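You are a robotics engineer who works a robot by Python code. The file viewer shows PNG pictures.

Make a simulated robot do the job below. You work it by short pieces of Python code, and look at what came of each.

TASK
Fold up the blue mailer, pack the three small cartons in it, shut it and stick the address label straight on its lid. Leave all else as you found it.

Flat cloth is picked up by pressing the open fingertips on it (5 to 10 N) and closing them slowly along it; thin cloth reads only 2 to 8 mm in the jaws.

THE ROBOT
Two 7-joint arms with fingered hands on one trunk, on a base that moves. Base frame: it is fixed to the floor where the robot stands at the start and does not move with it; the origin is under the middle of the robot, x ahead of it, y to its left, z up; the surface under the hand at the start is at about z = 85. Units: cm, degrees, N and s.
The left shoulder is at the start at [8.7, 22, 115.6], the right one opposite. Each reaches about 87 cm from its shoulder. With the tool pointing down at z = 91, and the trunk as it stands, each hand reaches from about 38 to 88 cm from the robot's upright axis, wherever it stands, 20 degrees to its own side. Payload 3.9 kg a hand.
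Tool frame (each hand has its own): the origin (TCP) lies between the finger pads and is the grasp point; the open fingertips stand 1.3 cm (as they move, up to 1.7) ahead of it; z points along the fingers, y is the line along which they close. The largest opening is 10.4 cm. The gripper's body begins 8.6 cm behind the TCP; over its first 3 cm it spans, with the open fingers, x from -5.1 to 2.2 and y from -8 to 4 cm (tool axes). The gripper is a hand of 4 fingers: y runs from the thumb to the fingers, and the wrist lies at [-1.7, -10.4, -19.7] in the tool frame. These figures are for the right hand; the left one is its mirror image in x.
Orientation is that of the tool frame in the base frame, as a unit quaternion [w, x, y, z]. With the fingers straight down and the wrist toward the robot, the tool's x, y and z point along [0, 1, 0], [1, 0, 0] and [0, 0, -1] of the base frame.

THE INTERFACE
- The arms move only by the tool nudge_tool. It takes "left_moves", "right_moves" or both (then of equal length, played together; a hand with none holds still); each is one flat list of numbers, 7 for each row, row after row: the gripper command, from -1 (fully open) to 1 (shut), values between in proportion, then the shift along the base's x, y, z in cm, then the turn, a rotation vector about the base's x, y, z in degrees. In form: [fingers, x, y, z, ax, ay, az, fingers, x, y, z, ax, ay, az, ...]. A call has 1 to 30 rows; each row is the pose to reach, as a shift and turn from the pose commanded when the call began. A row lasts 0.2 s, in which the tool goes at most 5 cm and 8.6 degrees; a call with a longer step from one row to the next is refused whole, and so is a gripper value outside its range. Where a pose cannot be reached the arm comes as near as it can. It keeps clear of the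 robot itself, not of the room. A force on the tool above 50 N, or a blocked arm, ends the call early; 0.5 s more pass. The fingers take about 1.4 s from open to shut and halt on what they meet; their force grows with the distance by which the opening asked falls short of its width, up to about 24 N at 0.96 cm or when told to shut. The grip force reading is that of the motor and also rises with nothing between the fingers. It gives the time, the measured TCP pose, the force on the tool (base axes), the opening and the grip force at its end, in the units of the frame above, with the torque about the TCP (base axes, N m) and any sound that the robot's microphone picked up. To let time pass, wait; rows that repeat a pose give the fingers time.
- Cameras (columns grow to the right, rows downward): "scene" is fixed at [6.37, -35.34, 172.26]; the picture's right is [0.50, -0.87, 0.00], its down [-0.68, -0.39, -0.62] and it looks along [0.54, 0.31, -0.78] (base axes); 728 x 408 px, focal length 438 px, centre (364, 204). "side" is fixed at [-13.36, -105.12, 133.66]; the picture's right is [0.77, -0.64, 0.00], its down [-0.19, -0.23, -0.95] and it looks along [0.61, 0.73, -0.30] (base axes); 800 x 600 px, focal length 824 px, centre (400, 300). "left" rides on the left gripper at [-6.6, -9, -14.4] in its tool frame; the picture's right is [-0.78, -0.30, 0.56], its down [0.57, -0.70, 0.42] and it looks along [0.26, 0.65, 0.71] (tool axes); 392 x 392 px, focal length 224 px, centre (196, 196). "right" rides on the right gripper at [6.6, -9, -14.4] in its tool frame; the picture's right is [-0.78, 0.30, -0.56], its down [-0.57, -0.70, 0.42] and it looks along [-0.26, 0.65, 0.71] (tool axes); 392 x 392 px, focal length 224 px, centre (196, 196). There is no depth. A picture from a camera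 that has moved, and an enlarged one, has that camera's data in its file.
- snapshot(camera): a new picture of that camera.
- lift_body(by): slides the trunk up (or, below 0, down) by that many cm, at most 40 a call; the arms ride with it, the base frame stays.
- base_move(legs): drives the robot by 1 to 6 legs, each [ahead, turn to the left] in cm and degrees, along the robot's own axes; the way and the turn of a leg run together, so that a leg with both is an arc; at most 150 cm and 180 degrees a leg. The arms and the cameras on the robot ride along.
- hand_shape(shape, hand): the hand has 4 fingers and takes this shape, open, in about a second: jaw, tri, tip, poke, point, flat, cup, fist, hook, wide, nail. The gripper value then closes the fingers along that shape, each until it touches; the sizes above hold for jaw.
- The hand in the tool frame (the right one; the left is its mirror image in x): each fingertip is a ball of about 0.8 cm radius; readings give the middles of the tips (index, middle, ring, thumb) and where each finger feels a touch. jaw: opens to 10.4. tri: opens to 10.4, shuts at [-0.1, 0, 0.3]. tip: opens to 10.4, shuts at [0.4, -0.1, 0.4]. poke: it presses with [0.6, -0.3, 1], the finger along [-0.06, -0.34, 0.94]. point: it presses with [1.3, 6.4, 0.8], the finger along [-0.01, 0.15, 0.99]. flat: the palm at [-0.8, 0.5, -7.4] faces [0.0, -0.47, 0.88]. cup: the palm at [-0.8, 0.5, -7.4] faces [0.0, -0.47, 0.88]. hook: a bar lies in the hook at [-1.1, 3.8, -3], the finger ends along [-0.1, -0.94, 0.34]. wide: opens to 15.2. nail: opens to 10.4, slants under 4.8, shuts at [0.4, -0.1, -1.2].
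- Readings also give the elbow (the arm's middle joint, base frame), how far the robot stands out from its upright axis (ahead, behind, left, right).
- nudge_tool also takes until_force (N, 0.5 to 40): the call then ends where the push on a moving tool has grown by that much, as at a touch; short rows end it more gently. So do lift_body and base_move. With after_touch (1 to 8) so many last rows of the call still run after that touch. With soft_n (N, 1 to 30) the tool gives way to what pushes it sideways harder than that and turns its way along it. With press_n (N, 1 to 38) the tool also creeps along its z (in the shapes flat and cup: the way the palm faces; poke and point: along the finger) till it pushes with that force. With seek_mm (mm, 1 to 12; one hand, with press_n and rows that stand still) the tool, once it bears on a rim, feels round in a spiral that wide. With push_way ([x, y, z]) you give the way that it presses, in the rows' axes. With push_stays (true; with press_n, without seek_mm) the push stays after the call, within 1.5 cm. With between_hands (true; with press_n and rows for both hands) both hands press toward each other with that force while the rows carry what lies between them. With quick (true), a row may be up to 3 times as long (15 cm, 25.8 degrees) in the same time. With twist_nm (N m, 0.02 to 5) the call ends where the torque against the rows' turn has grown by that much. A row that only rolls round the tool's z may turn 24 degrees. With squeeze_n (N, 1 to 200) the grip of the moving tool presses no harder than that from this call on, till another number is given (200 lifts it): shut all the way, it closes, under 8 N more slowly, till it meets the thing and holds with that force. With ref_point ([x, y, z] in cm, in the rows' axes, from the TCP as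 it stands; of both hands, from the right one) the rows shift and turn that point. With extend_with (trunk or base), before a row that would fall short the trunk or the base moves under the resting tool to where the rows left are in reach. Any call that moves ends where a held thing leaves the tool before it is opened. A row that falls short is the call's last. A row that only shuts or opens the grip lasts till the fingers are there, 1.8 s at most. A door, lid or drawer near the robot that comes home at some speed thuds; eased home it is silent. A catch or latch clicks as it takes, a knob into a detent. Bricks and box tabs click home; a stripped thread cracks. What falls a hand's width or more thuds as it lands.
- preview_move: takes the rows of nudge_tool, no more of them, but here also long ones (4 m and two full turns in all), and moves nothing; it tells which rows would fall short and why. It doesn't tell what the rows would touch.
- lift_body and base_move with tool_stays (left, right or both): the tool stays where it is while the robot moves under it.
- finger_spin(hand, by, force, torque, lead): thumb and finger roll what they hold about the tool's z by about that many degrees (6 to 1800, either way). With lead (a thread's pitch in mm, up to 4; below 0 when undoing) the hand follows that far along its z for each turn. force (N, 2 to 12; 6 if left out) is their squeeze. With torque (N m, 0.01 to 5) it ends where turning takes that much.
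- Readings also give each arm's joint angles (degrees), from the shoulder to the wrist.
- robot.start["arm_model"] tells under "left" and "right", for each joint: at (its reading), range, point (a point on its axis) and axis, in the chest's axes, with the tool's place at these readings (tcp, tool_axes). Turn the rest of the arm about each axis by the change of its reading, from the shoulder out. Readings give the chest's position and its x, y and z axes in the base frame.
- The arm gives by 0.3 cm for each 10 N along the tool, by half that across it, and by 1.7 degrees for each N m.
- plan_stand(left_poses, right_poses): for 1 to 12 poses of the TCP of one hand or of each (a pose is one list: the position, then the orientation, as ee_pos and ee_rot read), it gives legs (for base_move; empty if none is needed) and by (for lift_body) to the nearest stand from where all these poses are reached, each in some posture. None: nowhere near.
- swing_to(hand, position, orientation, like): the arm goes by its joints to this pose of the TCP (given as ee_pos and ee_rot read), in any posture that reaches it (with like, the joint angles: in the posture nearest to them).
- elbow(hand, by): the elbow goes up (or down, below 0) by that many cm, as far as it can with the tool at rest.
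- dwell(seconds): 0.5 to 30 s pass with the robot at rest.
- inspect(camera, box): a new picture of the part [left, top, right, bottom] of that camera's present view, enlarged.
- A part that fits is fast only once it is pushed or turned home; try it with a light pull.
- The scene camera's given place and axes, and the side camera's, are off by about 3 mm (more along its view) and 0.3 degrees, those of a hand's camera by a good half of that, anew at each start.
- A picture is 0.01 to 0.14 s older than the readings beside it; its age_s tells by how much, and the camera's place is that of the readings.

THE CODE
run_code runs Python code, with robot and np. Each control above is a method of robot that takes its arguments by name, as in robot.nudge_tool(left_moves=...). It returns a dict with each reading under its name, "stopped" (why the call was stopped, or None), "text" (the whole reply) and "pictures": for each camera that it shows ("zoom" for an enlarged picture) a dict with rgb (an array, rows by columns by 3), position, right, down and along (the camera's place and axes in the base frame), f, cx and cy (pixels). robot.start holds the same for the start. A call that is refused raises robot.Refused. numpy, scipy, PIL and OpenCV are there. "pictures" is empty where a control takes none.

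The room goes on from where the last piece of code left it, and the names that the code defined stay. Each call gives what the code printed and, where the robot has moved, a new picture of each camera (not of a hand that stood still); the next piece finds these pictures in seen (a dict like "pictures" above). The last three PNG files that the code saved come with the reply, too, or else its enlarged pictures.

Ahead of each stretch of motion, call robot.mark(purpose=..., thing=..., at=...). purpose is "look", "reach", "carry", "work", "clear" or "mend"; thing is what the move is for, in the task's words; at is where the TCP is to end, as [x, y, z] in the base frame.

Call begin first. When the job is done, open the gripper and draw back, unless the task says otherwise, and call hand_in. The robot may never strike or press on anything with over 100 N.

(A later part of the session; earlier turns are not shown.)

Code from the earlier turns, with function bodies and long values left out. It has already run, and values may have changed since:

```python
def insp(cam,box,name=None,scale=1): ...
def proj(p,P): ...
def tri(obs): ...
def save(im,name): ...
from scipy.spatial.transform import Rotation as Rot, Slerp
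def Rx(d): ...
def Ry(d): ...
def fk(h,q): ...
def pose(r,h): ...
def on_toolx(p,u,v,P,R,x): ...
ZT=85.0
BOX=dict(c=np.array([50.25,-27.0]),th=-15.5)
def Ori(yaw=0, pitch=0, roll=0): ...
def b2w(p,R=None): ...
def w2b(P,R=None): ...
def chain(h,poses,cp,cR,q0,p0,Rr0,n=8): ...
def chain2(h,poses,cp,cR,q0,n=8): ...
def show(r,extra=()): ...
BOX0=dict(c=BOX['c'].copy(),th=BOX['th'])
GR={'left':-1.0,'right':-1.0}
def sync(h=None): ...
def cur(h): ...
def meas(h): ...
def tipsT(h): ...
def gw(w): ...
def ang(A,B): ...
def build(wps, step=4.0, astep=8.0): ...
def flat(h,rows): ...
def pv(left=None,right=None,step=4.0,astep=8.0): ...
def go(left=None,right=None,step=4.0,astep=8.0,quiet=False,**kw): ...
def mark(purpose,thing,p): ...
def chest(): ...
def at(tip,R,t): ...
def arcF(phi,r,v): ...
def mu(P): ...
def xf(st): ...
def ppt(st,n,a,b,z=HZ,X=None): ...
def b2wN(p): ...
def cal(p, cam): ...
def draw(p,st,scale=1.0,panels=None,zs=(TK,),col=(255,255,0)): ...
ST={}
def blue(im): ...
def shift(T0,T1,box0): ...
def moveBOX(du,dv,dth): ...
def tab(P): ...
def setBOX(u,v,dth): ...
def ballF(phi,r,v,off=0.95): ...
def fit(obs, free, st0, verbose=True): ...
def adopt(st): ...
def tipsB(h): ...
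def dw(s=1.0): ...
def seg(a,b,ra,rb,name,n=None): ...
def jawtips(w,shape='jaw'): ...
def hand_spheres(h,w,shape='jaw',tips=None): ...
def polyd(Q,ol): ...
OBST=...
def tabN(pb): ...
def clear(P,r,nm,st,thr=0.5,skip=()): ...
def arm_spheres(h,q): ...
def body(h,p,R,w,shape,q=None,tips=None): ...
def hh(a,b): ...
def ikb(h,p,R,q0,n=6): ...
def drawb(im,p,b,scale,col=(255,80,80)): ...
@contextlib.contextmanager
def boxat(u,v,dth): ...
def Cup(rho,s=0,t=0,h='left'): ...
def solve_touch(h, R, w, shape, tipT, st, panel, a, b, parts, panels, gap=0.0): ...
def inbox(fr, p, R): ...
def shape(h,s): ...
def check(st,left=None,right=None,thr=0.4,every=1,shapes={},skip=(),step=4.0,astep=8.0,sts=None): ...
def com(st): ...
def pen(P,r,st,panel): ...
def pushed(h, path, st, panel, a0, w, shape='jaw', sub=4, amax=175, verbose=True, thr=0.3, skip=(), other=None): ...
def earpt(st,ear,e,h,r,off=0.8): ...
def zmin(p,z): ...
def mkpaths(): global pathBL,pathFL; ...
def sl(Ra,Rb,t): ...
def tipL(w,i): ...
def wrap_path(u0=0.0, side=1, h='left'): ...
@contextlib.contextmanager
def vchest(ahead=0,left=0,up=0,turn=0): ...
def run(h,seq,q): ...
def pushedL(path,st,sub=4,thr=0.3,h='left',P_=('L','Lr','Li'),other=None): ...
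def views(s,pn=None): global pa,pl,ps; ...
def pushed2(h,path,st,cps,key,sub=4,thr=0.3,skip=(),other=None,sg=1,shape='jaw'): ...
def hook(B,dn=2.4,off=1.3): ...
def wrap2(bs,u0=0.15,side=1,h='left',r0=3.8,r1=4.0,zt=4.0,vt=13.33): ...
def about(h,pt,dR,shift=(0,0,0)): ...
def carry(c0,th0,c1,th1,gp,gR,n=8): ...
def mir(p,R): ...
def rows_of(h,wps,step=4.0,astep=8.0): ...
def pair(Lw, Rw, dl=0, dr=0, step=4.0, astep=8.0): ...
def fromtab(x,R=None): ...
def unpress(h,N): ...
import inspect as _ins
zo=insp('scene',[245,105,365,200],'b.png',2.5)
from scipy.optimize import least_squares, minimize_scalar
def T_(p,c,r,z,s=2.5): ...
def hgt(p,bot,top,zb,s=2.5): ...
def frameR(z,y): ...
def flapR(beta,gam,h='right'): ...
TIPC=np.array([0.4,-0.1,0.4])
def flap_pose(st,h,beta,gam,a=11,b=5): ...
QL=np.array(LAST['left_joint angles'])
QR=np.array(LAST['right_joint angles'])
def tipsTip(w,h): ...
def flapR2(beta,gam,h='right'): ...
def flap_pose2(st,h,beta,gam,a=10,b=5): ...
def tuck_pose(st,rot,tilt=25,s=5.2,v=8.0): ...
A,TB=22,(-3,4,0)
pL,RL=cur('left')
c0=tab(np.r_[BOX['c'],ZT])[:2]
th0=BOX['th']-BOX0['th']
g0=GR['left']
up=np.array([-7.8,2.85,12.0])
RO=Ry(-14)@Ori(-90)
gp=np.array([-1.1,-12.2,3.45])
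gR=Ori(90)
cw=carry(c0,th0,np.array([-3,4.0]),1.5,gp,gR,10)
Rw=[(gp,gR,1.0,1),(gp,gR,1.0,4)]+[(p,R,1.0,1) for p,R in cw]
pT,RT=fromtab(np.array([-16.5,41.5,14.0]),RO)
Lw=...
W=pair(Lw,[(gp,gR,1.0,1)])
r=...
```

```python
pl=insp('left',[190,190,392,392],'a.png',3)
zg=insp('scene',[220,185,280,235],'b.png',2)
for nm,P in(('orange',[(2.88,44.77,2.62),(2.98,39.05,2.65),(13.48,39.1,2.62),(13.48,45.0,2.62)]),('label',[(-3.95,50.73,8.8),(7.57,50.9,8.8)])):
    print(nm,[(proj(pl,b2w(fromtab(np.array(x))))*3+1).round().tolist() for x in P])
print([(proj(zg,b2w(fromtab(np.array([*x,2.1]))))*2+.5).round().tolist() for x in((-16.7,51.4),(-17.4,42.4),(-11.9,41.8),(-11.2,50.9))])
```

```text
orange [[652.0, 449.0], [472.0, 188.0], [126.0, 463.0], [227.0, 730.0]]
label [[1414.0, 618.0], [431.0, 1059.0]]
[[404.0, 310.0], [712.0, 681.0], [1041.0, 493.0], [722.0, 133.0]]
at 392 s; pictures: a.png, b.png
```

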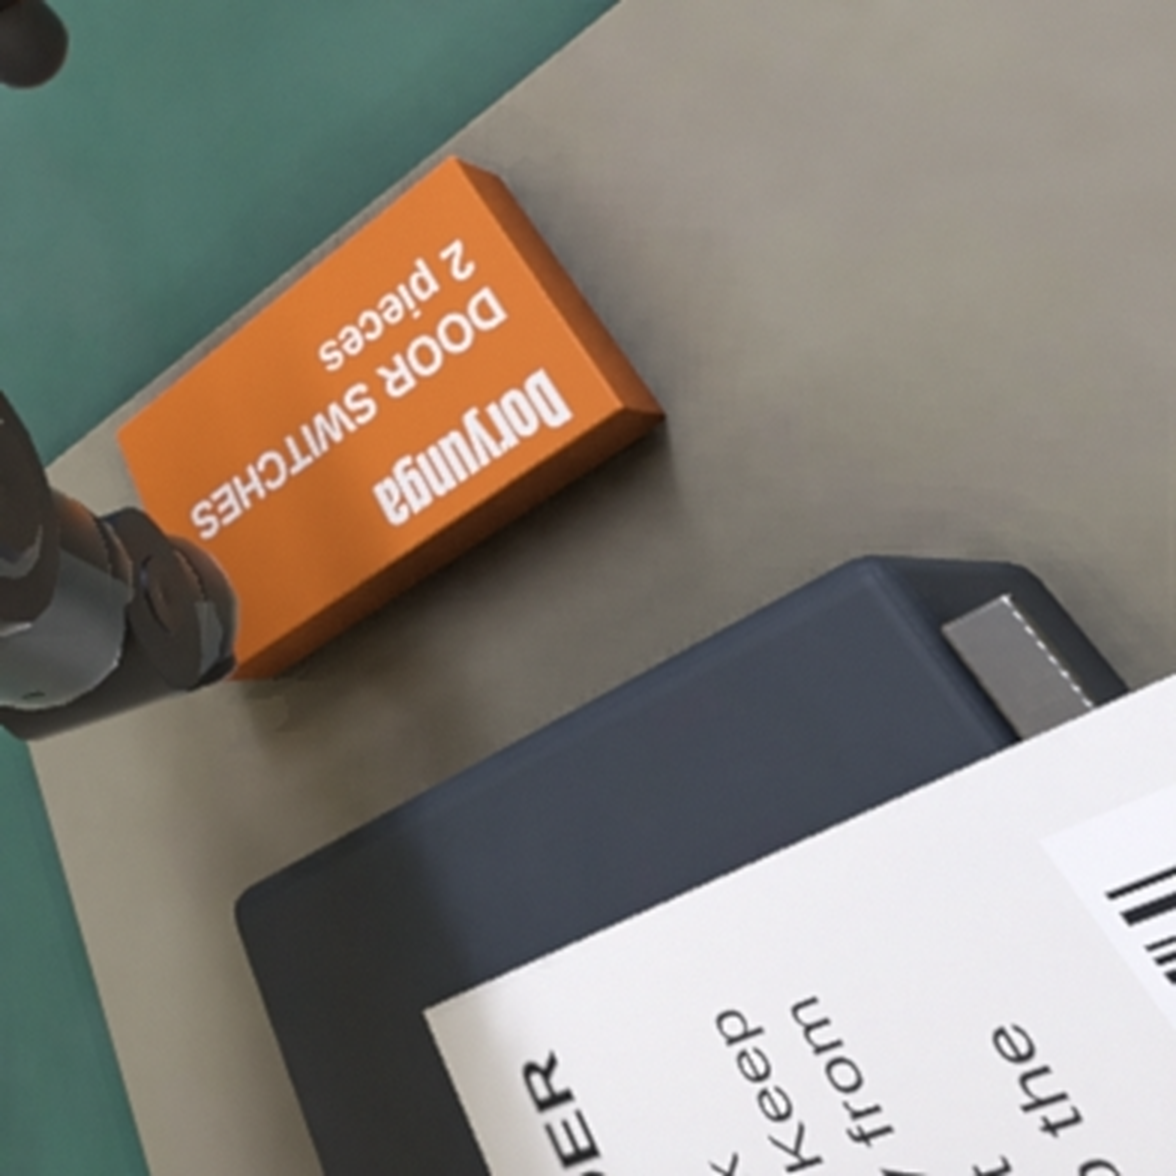

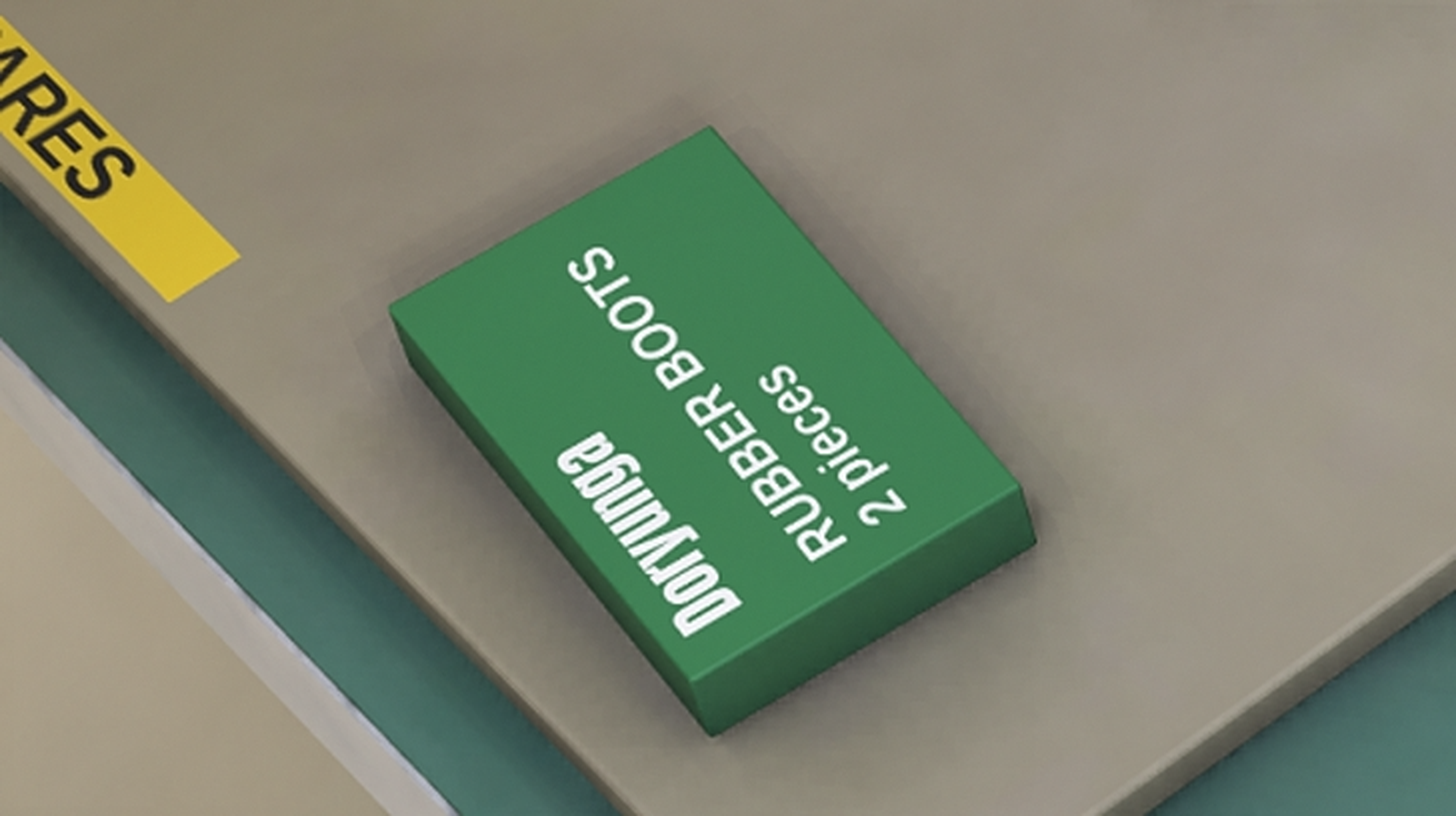

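```python
def px(p,c,r,s): return (p,(c+0.5)/s-0.5,(r+0.5)/s-0.5)
for nm,a,b in(('o FL top',(942,758),(626,408)),('o FR top',(1102,883),(456,156)),('o BR top',(1418,656),(117,438)),('o FL bot',(948,808),(666,415)),('o FR bot',(1106,936),(498,175)),('label BR',(901,351),(425,1010)),('lip',(636,569),(1007,595)),('lip2',(661,551),(943,627))):
    X,e=tri([px(zo,*a,2.5),px(pl,*b,3)]);print(nm,tab(X).round(2),np.round(e,2))
for z in (2.62,):
    print([T_(pl,*c,z,3).round(2).tolist() for c in((626,408),(456,156),(117,438))])
print('bot',[T_(pl,*c,0.73,3).round(2).tolist() for c in((666,415),(498,175))], hgt(pl,(666,415),(626,408),0.73,3))
print('green',hgt(zg,(712,737),(692,680),0.73,2),hgt(zg,(1036,542),(1019,485),0.73,2))
print([T_(zg,*c,2.1,2).round(2).tolist() for c in((388,306),(692,680),(1019,485),(710,125))])
print(tipsT('left'))
```

```text
o FL top [ 2.59 44.21  3.32] [0.04 0.04]
o FR top [ 2.71 38.6   3.24] [0.01 0.01]
o BR top [13.08 38.74  3.15] [0.02 0.02]
o FL bot [ 2.57 44.19  1.59] [0.08 0.08]
o FR bot [ 2.71 38.58  1.4 ] [0.06 0.06]
label BR [ 7.2  50.45  9.22] [0.1 0.1]
lip [-1.5  49.34  9.02] [0.11 0.11]
lip2 [-0.79 49.33  9.09] [0.08 0.08]
[[2.86, 44.0, 2.62], [2.9, 38.28, 2.62], [13.45, 38.47, 2.62]]
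bot [[2.9, 43.93, 0.73], [2.97, 38.23, 0.73]] (array([ 2.9 , 43.93,  0.73]), np.float64(2.43), np.float64(0.02))
green (array([-17.62,  42.56,   0.73]), np.float64(2.18), np.float64(0.01)) (array([-12.05,  42.1 ,   0.73]), np.float64(2.16), np.float64(0.01))
[[-16.82, 51.62, 2.1], [-17.59, 42.62, 2.1], [-12.04, 42.15, 2.1], [-11.24, 51.15, 2.1]]
[[-1.04  4.2   0.41]
 [ 1.12  4.42  0.39]
 [ 3.3   4.23 -0.01]
 [ 0.07 -4.33  0.36]]
at 392 s; pictures: none, as the robot has not moved
```

```python
gp,gR=cur('right');gp=gp+[0,0,0.15]
cw=carry(c0,th0,np.array([-3,4.0]),1.5,gp,gR,10)
Rw=[(gp,gR,1.0,1)]+[(p,R,1.0,1) for p,R in cw]
RO=Ry(-11)@Ori(-89.3)
p1,R1=fromtab(np.array([7.3,41.2,7.0]),RO);p2,_=fromtab(np.array([7.5,41.2,2.45]),RO)
Lw=[(p1,R1,gw(7.1),6),(p2,R1,gw(7.1),5)]
W=pair(Lw,Rw);r=pv(**W)
if 'short' not in r['text']:
    robot.mark(purpose='carry',thing='blue mailer',at=[float(x) for x in np.round(b2w(cw[-1][0]),1)])
    r=go(**W,squeeze_n=15,quiet=True);setBOX(-3,4,0);show(r)
    print(tabN(meas('left')[0]),tabN(tipsB('left')).round(2))
```

```text
11 rows: every row is in reach
t 395.0 stopped: None
left p [10.64 37.2   2.41] F [ 0.1 -0.7  0.3] w 6.95 g 0.2 q [ 60  46 -28  38  94 -89 -98]
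    tips [[9.74, 32.99, 1.84], [11.86, 32.8, 2.26], [13.93, 33.02, 3.06], [10.72, 41.53, 2.04]]
right p [ -0.66 -12.06   3.31] F [0.2 0.5 0.1] w 0.91 g 15.0 q [ 40  41 -28  98  85 -86 -46]
    tips [[-1.5, -10.88, 2.94], [0.45, -10.74, 3.06], [2.38, -10.72, 3.3], [-0.61, -12.8, 3.24]]
  > right_touch : [[0.76, 0.73, 0.42], [-1.14, 0.67, 0.37], [-3.03, 0.7, 0.06], [-0.03, -0.15, 0.08]]
  > left joints allow a turn about the tool's z of : [0.0, -230.0]
  > right joints allow a turn about the tool's z of : [130.0, -140.0]
[ 7.63547706 41.20274019  2.41      ] [[ 6.74 36.99  1.84]
 [ 8.86 36.8   2.26]
 [10.93 37.02  3.06]
 [ 7.72 45.53  2.04]]
at 395 s; pictures: scene, right, left, side
```

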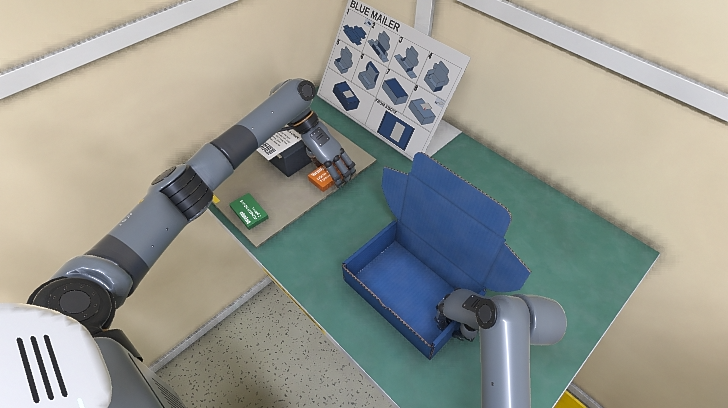

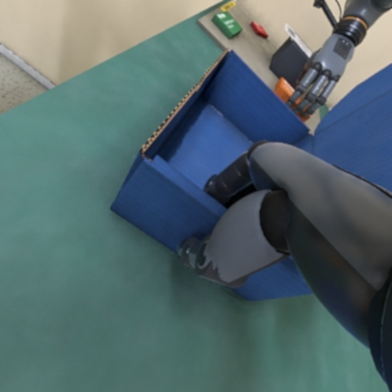

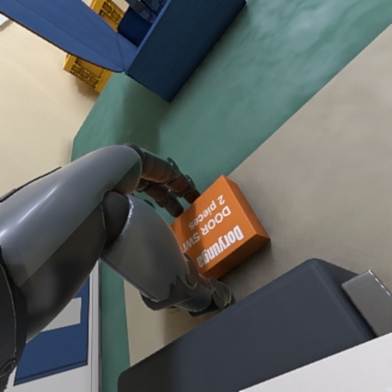

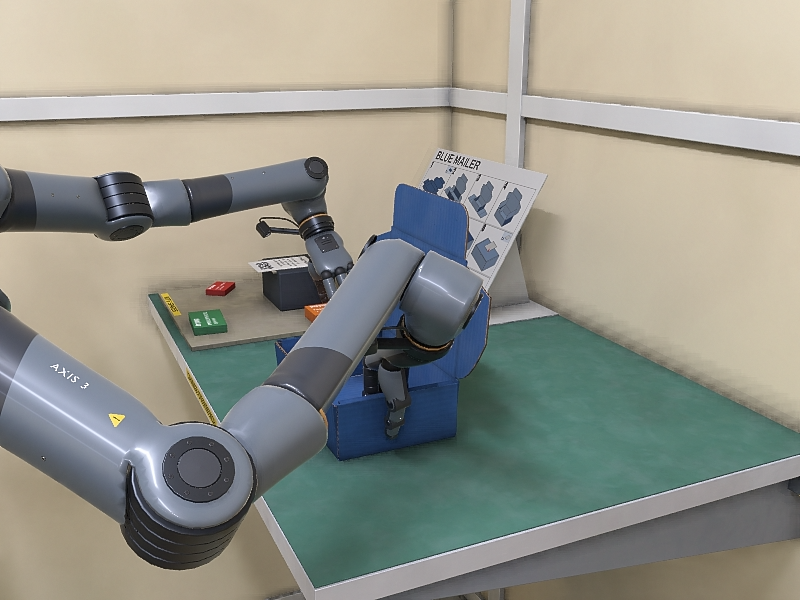

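```python
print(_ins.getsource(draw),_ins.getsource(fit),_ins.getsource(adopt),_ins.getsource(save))
zs=insp('scene',[325,140,545,365],'a.png',2.8)
pr=insp('right',[90,30,330,310],'b.png',3)
pl=insp('left',[140,140,340,340],'c.png',2.5)
```

```text
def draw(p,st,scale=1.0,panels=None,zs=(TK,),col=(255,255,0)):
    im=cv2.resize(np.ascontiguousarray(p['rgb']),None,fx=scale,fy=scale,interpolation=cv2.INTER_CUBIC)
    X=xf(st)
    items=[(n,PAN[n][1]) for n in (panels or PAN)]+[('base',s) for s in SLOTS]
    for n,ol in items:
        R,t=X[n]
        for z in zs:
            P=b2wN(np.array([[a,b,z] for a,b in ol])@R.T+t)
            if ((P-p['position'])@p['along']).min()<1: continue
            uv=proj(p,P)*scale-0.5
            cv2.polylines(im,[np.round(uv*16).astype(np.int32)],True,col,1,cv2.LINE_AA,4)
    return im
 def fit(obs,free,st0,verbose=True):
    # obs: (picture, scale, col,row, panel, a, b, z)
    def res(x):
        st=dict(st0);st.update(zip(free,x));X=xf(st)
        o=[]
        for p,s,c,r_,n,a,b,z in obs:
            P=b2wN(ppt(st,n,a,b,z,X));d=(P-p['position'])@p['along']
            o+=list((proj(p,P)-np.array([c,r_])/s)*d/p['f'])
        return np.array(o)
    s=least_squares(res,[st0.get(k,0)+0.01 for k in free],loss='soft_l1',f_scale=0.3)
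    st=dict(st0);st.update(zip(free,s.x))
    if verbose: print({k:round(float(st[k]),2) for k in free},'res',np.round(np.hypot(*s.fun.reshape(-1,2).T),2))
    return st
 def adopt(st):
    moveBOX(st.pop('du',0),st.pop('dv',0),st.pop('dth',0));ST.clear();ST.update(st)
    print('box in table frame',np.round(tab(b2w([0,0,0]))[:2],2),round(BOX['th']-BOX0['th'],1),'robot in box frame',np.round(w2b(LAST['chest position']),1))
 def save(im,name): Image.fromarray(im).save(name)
at 395 s; pictures: b.png, c.png
```

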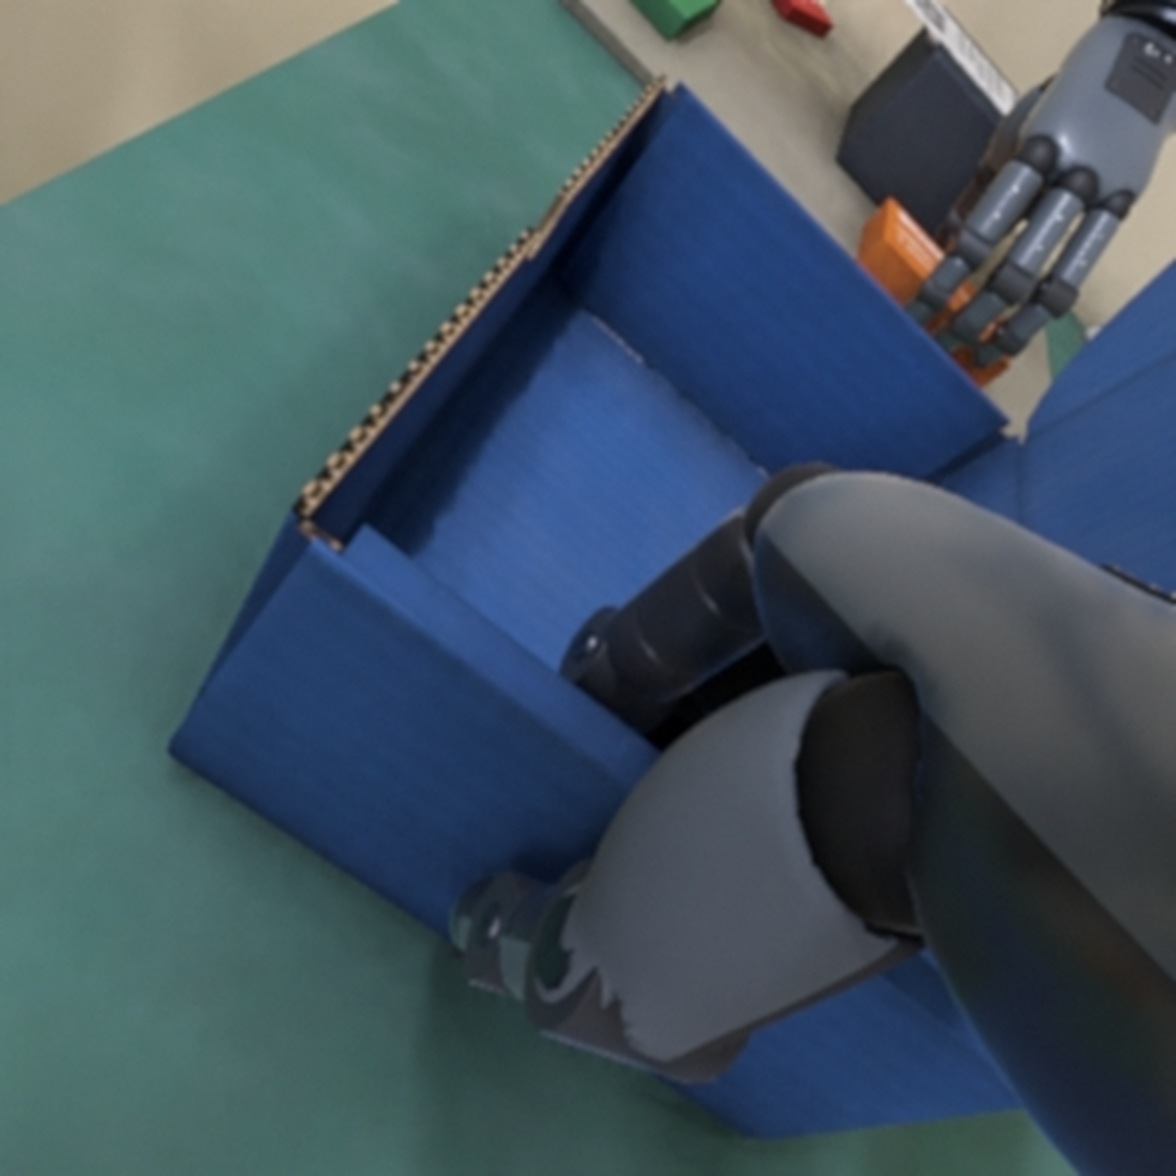

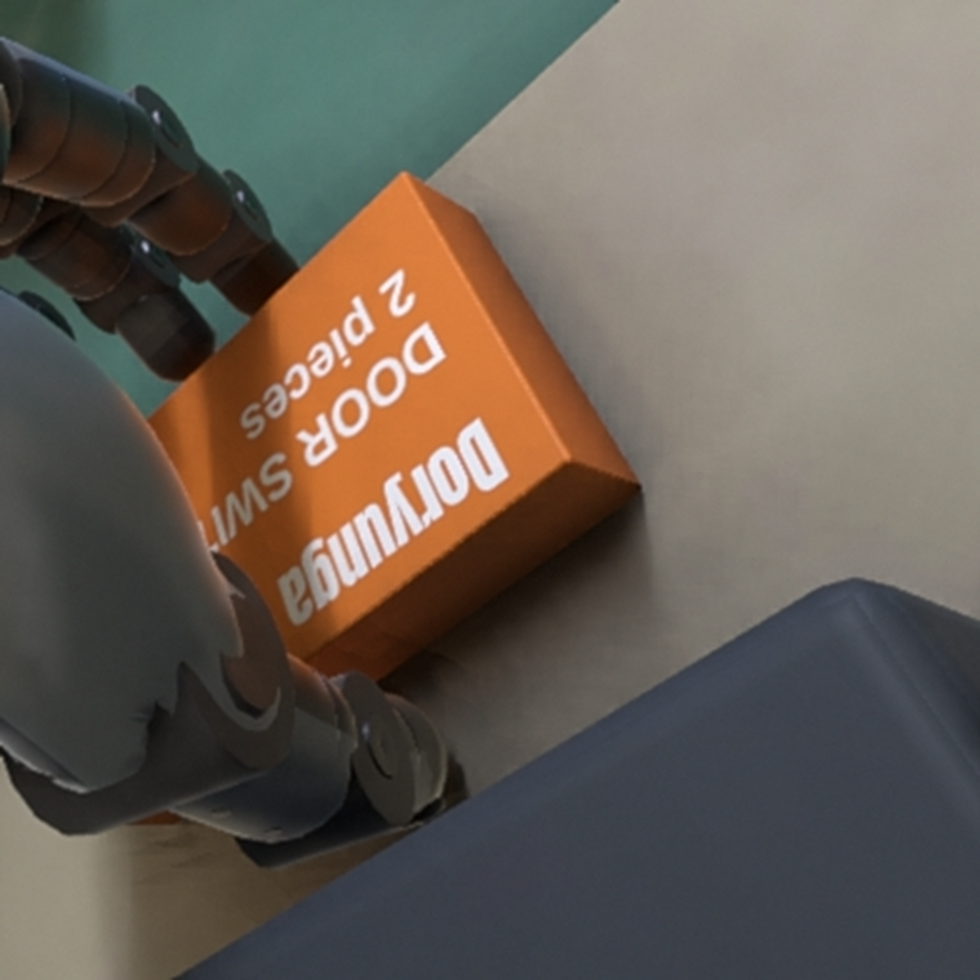

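```python
pl_old_obs=None
print([T_(pl,*c,2.6,2.5).round(2).tolist() for c in((570,460),(405,171))],[T_(pl,*c,0.73,2.5).round(2).tolist() for c in((641,485),(474,214))],hgt(pl,(641,485),(570,460),0.73,2.5))
zs=insp('scene',[330,140,540,365])
PN=['base','F','B','lid','DL','DR','T','L','Lr','R','Rr']
save(draw(zs,ST,2.6,PN)[:, 400:1500],'a.png')
save(draw(pr,ST,3,PN),'b.png')
zd=insp('side',[260,170,510,470]);save(draw(zd,ST,1.7,PN),'c.png')
```

```text
[[2.85, 43.84, 2.6], [2.9, 38.1, 2.6]] [[2.83, 43.82, 0.73], [2.9, 38.17, 0.73]] (array([ 2.83, 43.82,  0.73]), np.float64(2.59), np.float64(0.03))
at 395 s; pictures: a.png, b.png, c.png
```

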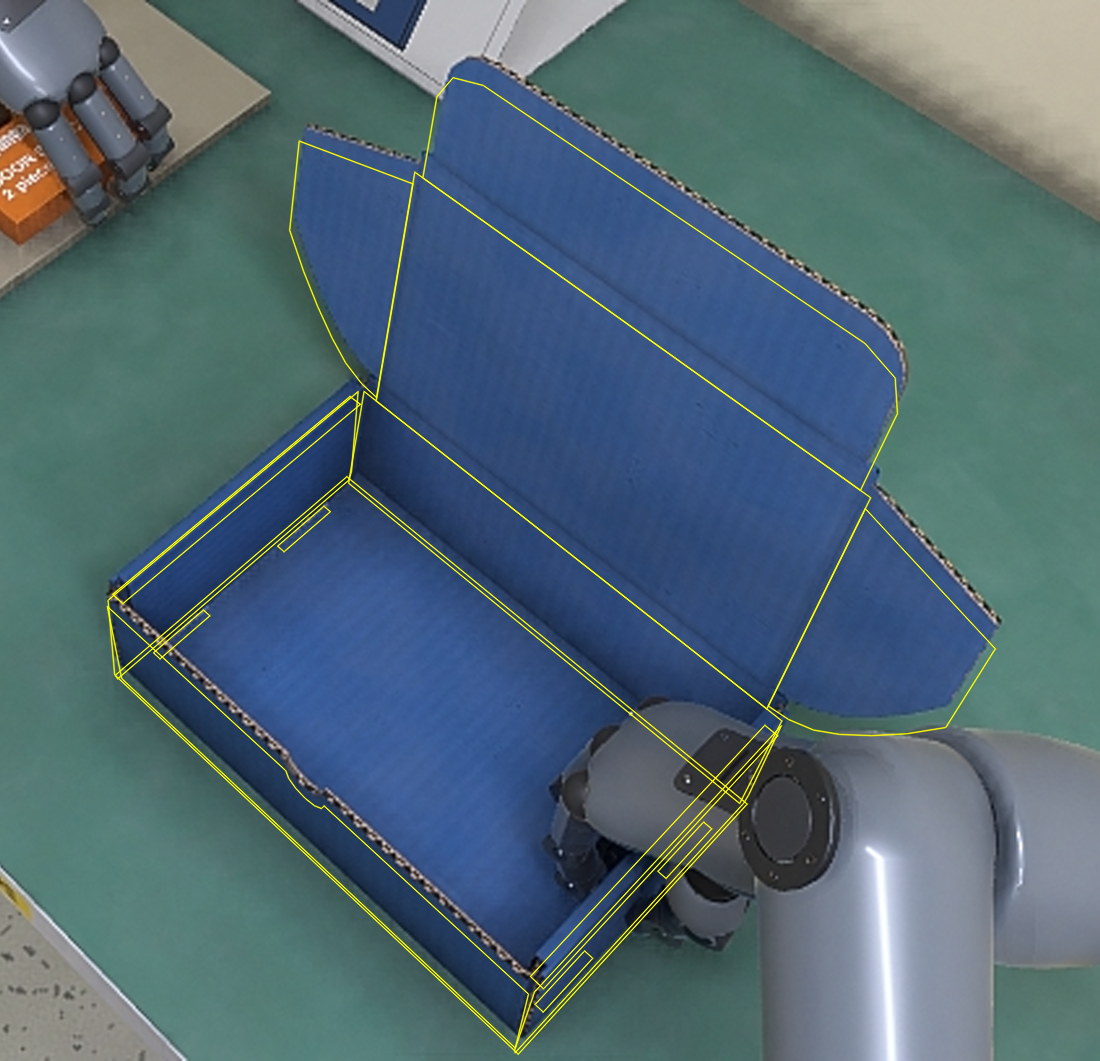

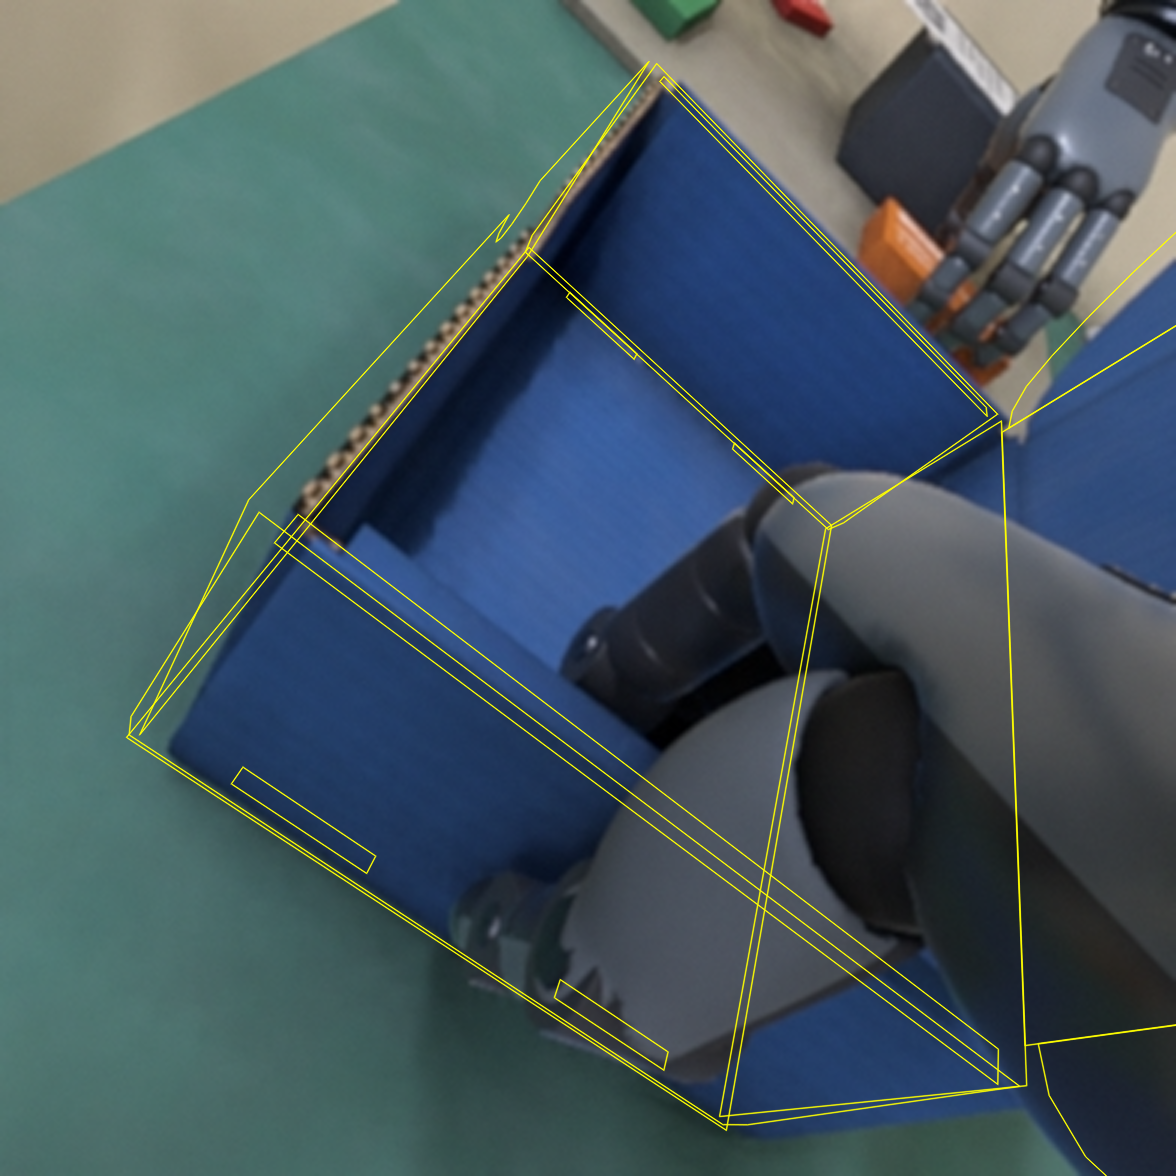

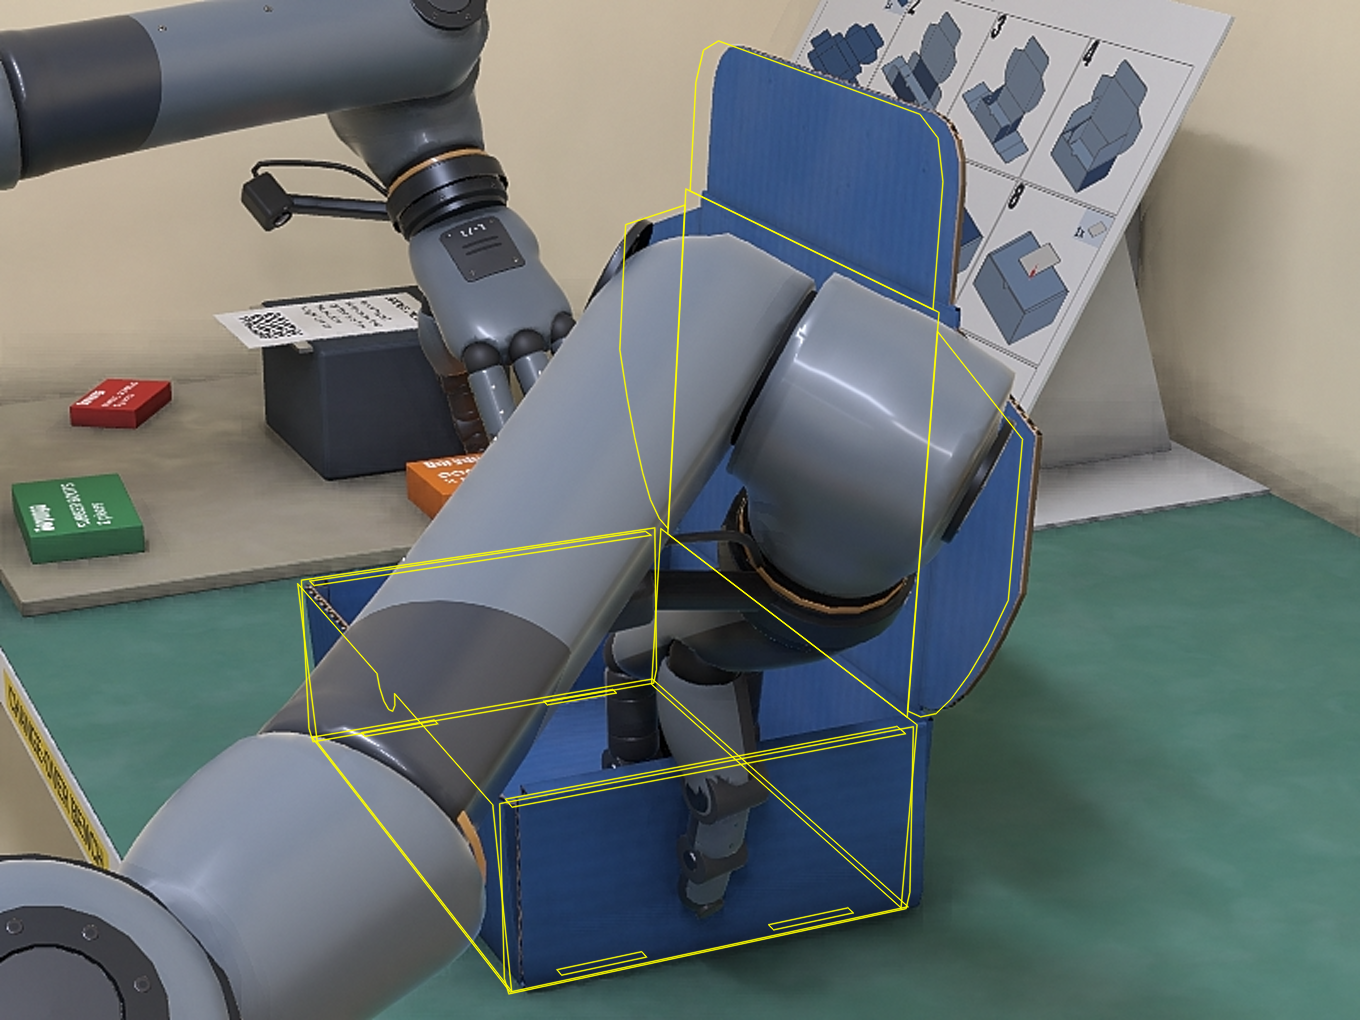

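```python
def corr(p,x):
    q=dict(p);Rm=Rot.from_rotvec(np.radians(x[0])*p['right']+np.radians(x[1])*p['down']+np.radians(x[2])*p['along']).as_matrix()
    for k in('right','down','along'): q[k]=Rm@np.asarray(p[k])
    q['position']=np.asarray(p['position'])+np.array(x[3:6]);return q
OB={'h':[(pr,3,168,750,'base',-8.05,-12.5,0.05),(pr,3,757,1138,'base',8.05,-12.5,0.05),(pr,3,365,523,'Rr',-7.7,-20.55,0),(pr,3,679,84,'Lr',-7.7,20.55,0),(pr,3,1010,420,'Lr',7.7,20.55,0),(pr,3,298,500,'F',-15.3,-12.08,0),(pr,3,660,76,'F',-15.3,12.08,0)],
 's':[(zs,2.6,705,129,'DL',27.95,17.7,0.3),(zs,2.6,1397,626,'DR',27.95,-17.7,0.3),(zs,2.6,935,977,'F',-15.3,-12.08,0.15),(zs,2.6,512,596,'F',-15.3,12.08,0.15),(zs,2.6,923,1038,'base',-8.05,-12.5,0.05),(zs,2.6,724,795,'F',-15.3,-1.1,0.15),(zs,2.6,1278,469,'lid',30.85,-11.3,0.15),(zs,2.6,821,152,'lid',30.85,11.3,0.15)],
 'd':[(zd,1.7,519,991,'base',-8.05,-12.5,0.05),(zd,1.7,923,907,'base',8.05,-12.5,0.05),(zd,1.7,958,311,'lid',30.85,-11.3,0.15),(zd,1.7,703,192,'lid',30.85,11.3,0.3),(zd,1.7,1036,433,'DR',27.95,-17.7,0.3)]}
free=['du','dv','dth','B','F','lid']
fixed=[('s',zo,2.5,942,758,(2.85,43.87,2.6)),('s',zo,2.5,1102,883,(2.9,38.17,2.6)),('d',zd,1.7,406,463,(2.85,43.87,2.6))]
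def res(x):
    st=dict(ST);st.update(zip(free,x));X=xf(st);C={'s':x[6:12],'d':x[12:18],'h':np.zeros(6)};o=[]
    for k in OB:
        for p,s,c,r_,n,a,b,z in OB[k]:
            p=corr(p,C[k]);P=b2wN(ppt(st,n,a,b,z,X));d=(P-p['position'])@p['along'];o+=list((proj(p,P)-np.array([c,r_])/s)*d/p['f'])
    for k,p,s,c,r_,Pt in fixed:
        p=corr(p,C[k]);P=b2w(fromtab(np.array(Pt)));d=(P-p['position'])@p['along'];o+=list((proj(p,P)-np.array([c,r_])/s)*d/p['f'])
    return np.r_[o,x[6:18]*0.35]
s=least_squares(res,[0,0,0,86,86,0.5]+[0]*12,loss='soft_l1',f_scale=0.2)
print(dict(zip(free,s.x.round(2))),s.x[6:12].round(2),s.x[12:].round(2));print(np.hypot(*s.fun[:-12].reshape(-1,2).T).round(2))
```

```text
{'du': np.float64(0.76), 'dv': np.float64(0.31), 'dth': np.float64(0.37), 'B': np.float64(96.99), 'F': np.float64(86.12), 'lid': np.float64(-17.47)} [-0.34  0.27  0.06  0.38  0.43 -0.1 ] [-0.    0.13 -0.07  0.08  0.06 -0.09]
[0.25 0.21 0.03 0.2  0.08 0.24 0.19 0.28 0.02 0.15 0.26 0.06 0.22 0.09 0.11 0.07 0.15 0.15 0.19 0.14 0.19 0.26 0.1 ]
at 395 s; pictures: none, as the robot has not moved
```

```python
OB['h']+=[(pr,3,1024,441,'lid',15.35,11.3,0.3)]
OB['d']+=[(zd,1.7,931,717,'B',15.35,-12.08,0.0)]
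OB['s']+=[(zs,2.6,1184,700,'B',15.35,-12.08,0.15)]
s=least_squares(res,[0.7,0,0,86,86,0.5]+[0]*12,loss='soft_l1',f_scale=0.2)
print(dict(zip(free,s.x.round(2))),s.x[6:12].round(2),s.x[12:].round(2));print(np.hypot(*s.fun[:-12].reshape(-1,2).T).round(2))
CC={'scene':s.x[6:12].copy(),'side':s.x[12:].copy()}
st=dict(ST);st.update(zip(free,s.x))
save(draw(corr(zs,CC['scene']),st,2.6,PN)[:, 400:1500],'a.png')
save(draw(corr(zd,CC['side']),st,1.7,PN),'c.png')
```

```text
{'du': np.float64(0.79), 'dv': np.float64(0.31), 'dth': np.float64(0.27), 'B': np.float64(85.96), 'F': np.float64(86.11), 'lid': np.float64(-0.41)} [-0.35  0.31  0.01  0.35  0.49  0.03] [-0.01  0.14 -0.26 -0.08 -0.07  0.08]
[0.24 0.22 0.04 0.25 0.07 0.23 0.16 0.3  0.27 0.11 0.17 0.24 0.09 0.2  0.12 0.05 0.05 0.05 0.16 0.07 0.31 0.1  0.06 0.25 0.31 0.14]
at 395 s; pictures: a.png, c.png
```

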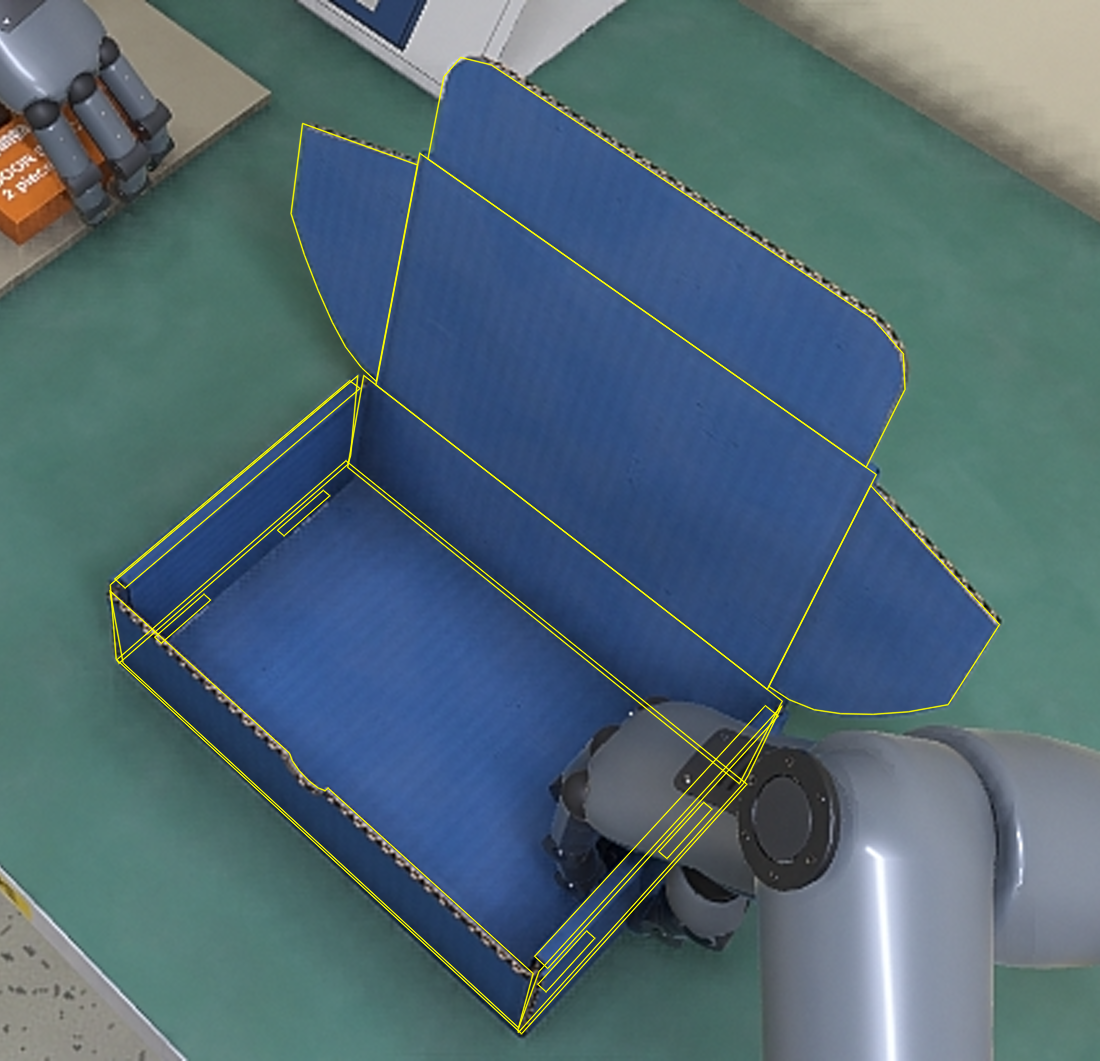

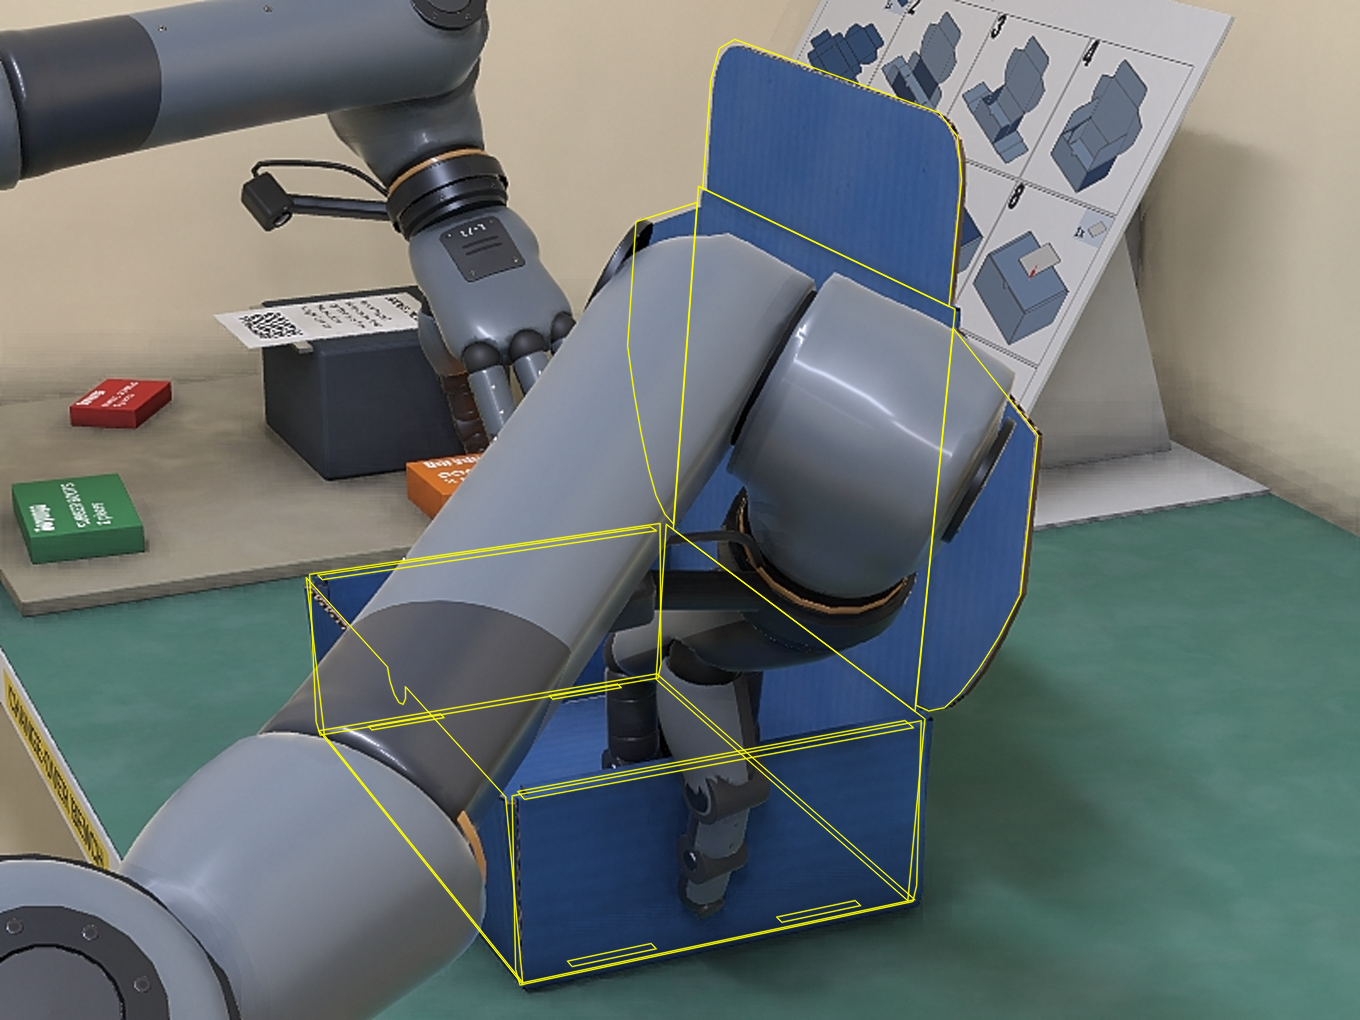

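```python
adopt(st)
_insp0=insp if '_insp0' not in globals() else _insp0
def insp(cam,box,name=None,scale=1):
    p=_insp0(cam,box,name,scale);return corr(p,CC[cam]) if cam in CC else p
for k in('green','red','orange','disp','label','tray'):
    lo,hi=OBST[k];OBST[k]=([lo[0]-0.05,lo[1]-0.85,lo[2]],[hi[0]-0.05,hi[1]-0.85,hi[2]])
p0,R0_=cur('left');p0=p0+[0,-0.15,-0.05];Rp=Ry(-11)@Ori(-90)
Lw=[(p0+[-0.4,-0.2,3],R0_,1.0,2),(p0+[-3,-1.5,8],R0_,1.0,2),(np.array([0.5,28,12.3]),Rp,1.0,3),(np.array([-0.5,12,12.6]),Rp,1.0,4),(np.array([-0.4,6.2,11.3]),Rp,1.0,2),(np.array([-0.2,5.1,8]),Rp,1.0,2),(np.array([-0.2,5.1,3.0]),Rp,1.0,3)]
check(ST,left=[(p,R,gw(5.8),n) for p,R,g,n in Lw],thr=0.6,skip=('orange','tray','table'))
mark('carry','orange carton',[-0.2,5.1,2.0])
r=go(left=[(p0,R0_,1.0,1),(p0,R0_,1.0,3)],squeeze_n=10)
```

```text
box in table frame [-2.21  4.31] 0.3 robot in box frame [-58.   -1.2  29.9]
end q {'left': [48, 48, -45, 104, 83, -64, -41]}
t 396.3 stopped: None
left p [ 9.88 36.73  2.42] F [-0.9  0.6  0.3] w 5.33 g 10.2 q [ 59  46 -28  39  93 -89 -97]
    tips [[8.99, 33.39, 1.85], [11.11, 33.43, 2.25], [13.11, 33.51, 2.95], [9.84, 40.48, 2.17]]
right p [ -1.5  -12.38   3.28] F [ 0.6 -1.2 -0.2] w 0.91 g 15.2 q [ 40  40 -28  98  85 -85 -46]
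    tips [[-2.34, -11.2, 2.92], [-0.38, -11.07, 3.03], [1.55, -11.06, 3.27], [-1.45, -13.12, 3.21]]
  > left_mean force : [0.23, -0.05, 0.43]
  > left_touch : [[-1.04, 2.7, 0.41], [1.05, 2.76, 0.38], [3.16, 2.56, 0.26], [-0.01, -3.07, 0.28]]
  > right_mean force : [0.5, -0.11, -0.13]
  > right_touch : [[0.76, 0.71, 0.42], [-1.06, 0.7, 0.26], [-2.98, 0.73, 0.0], [0.03, -0.19, 0.11]]
  > left joints allow a turn about the tool's z of : [0.0, -230.0]
at 396 s; pictures: scene, left, side
```

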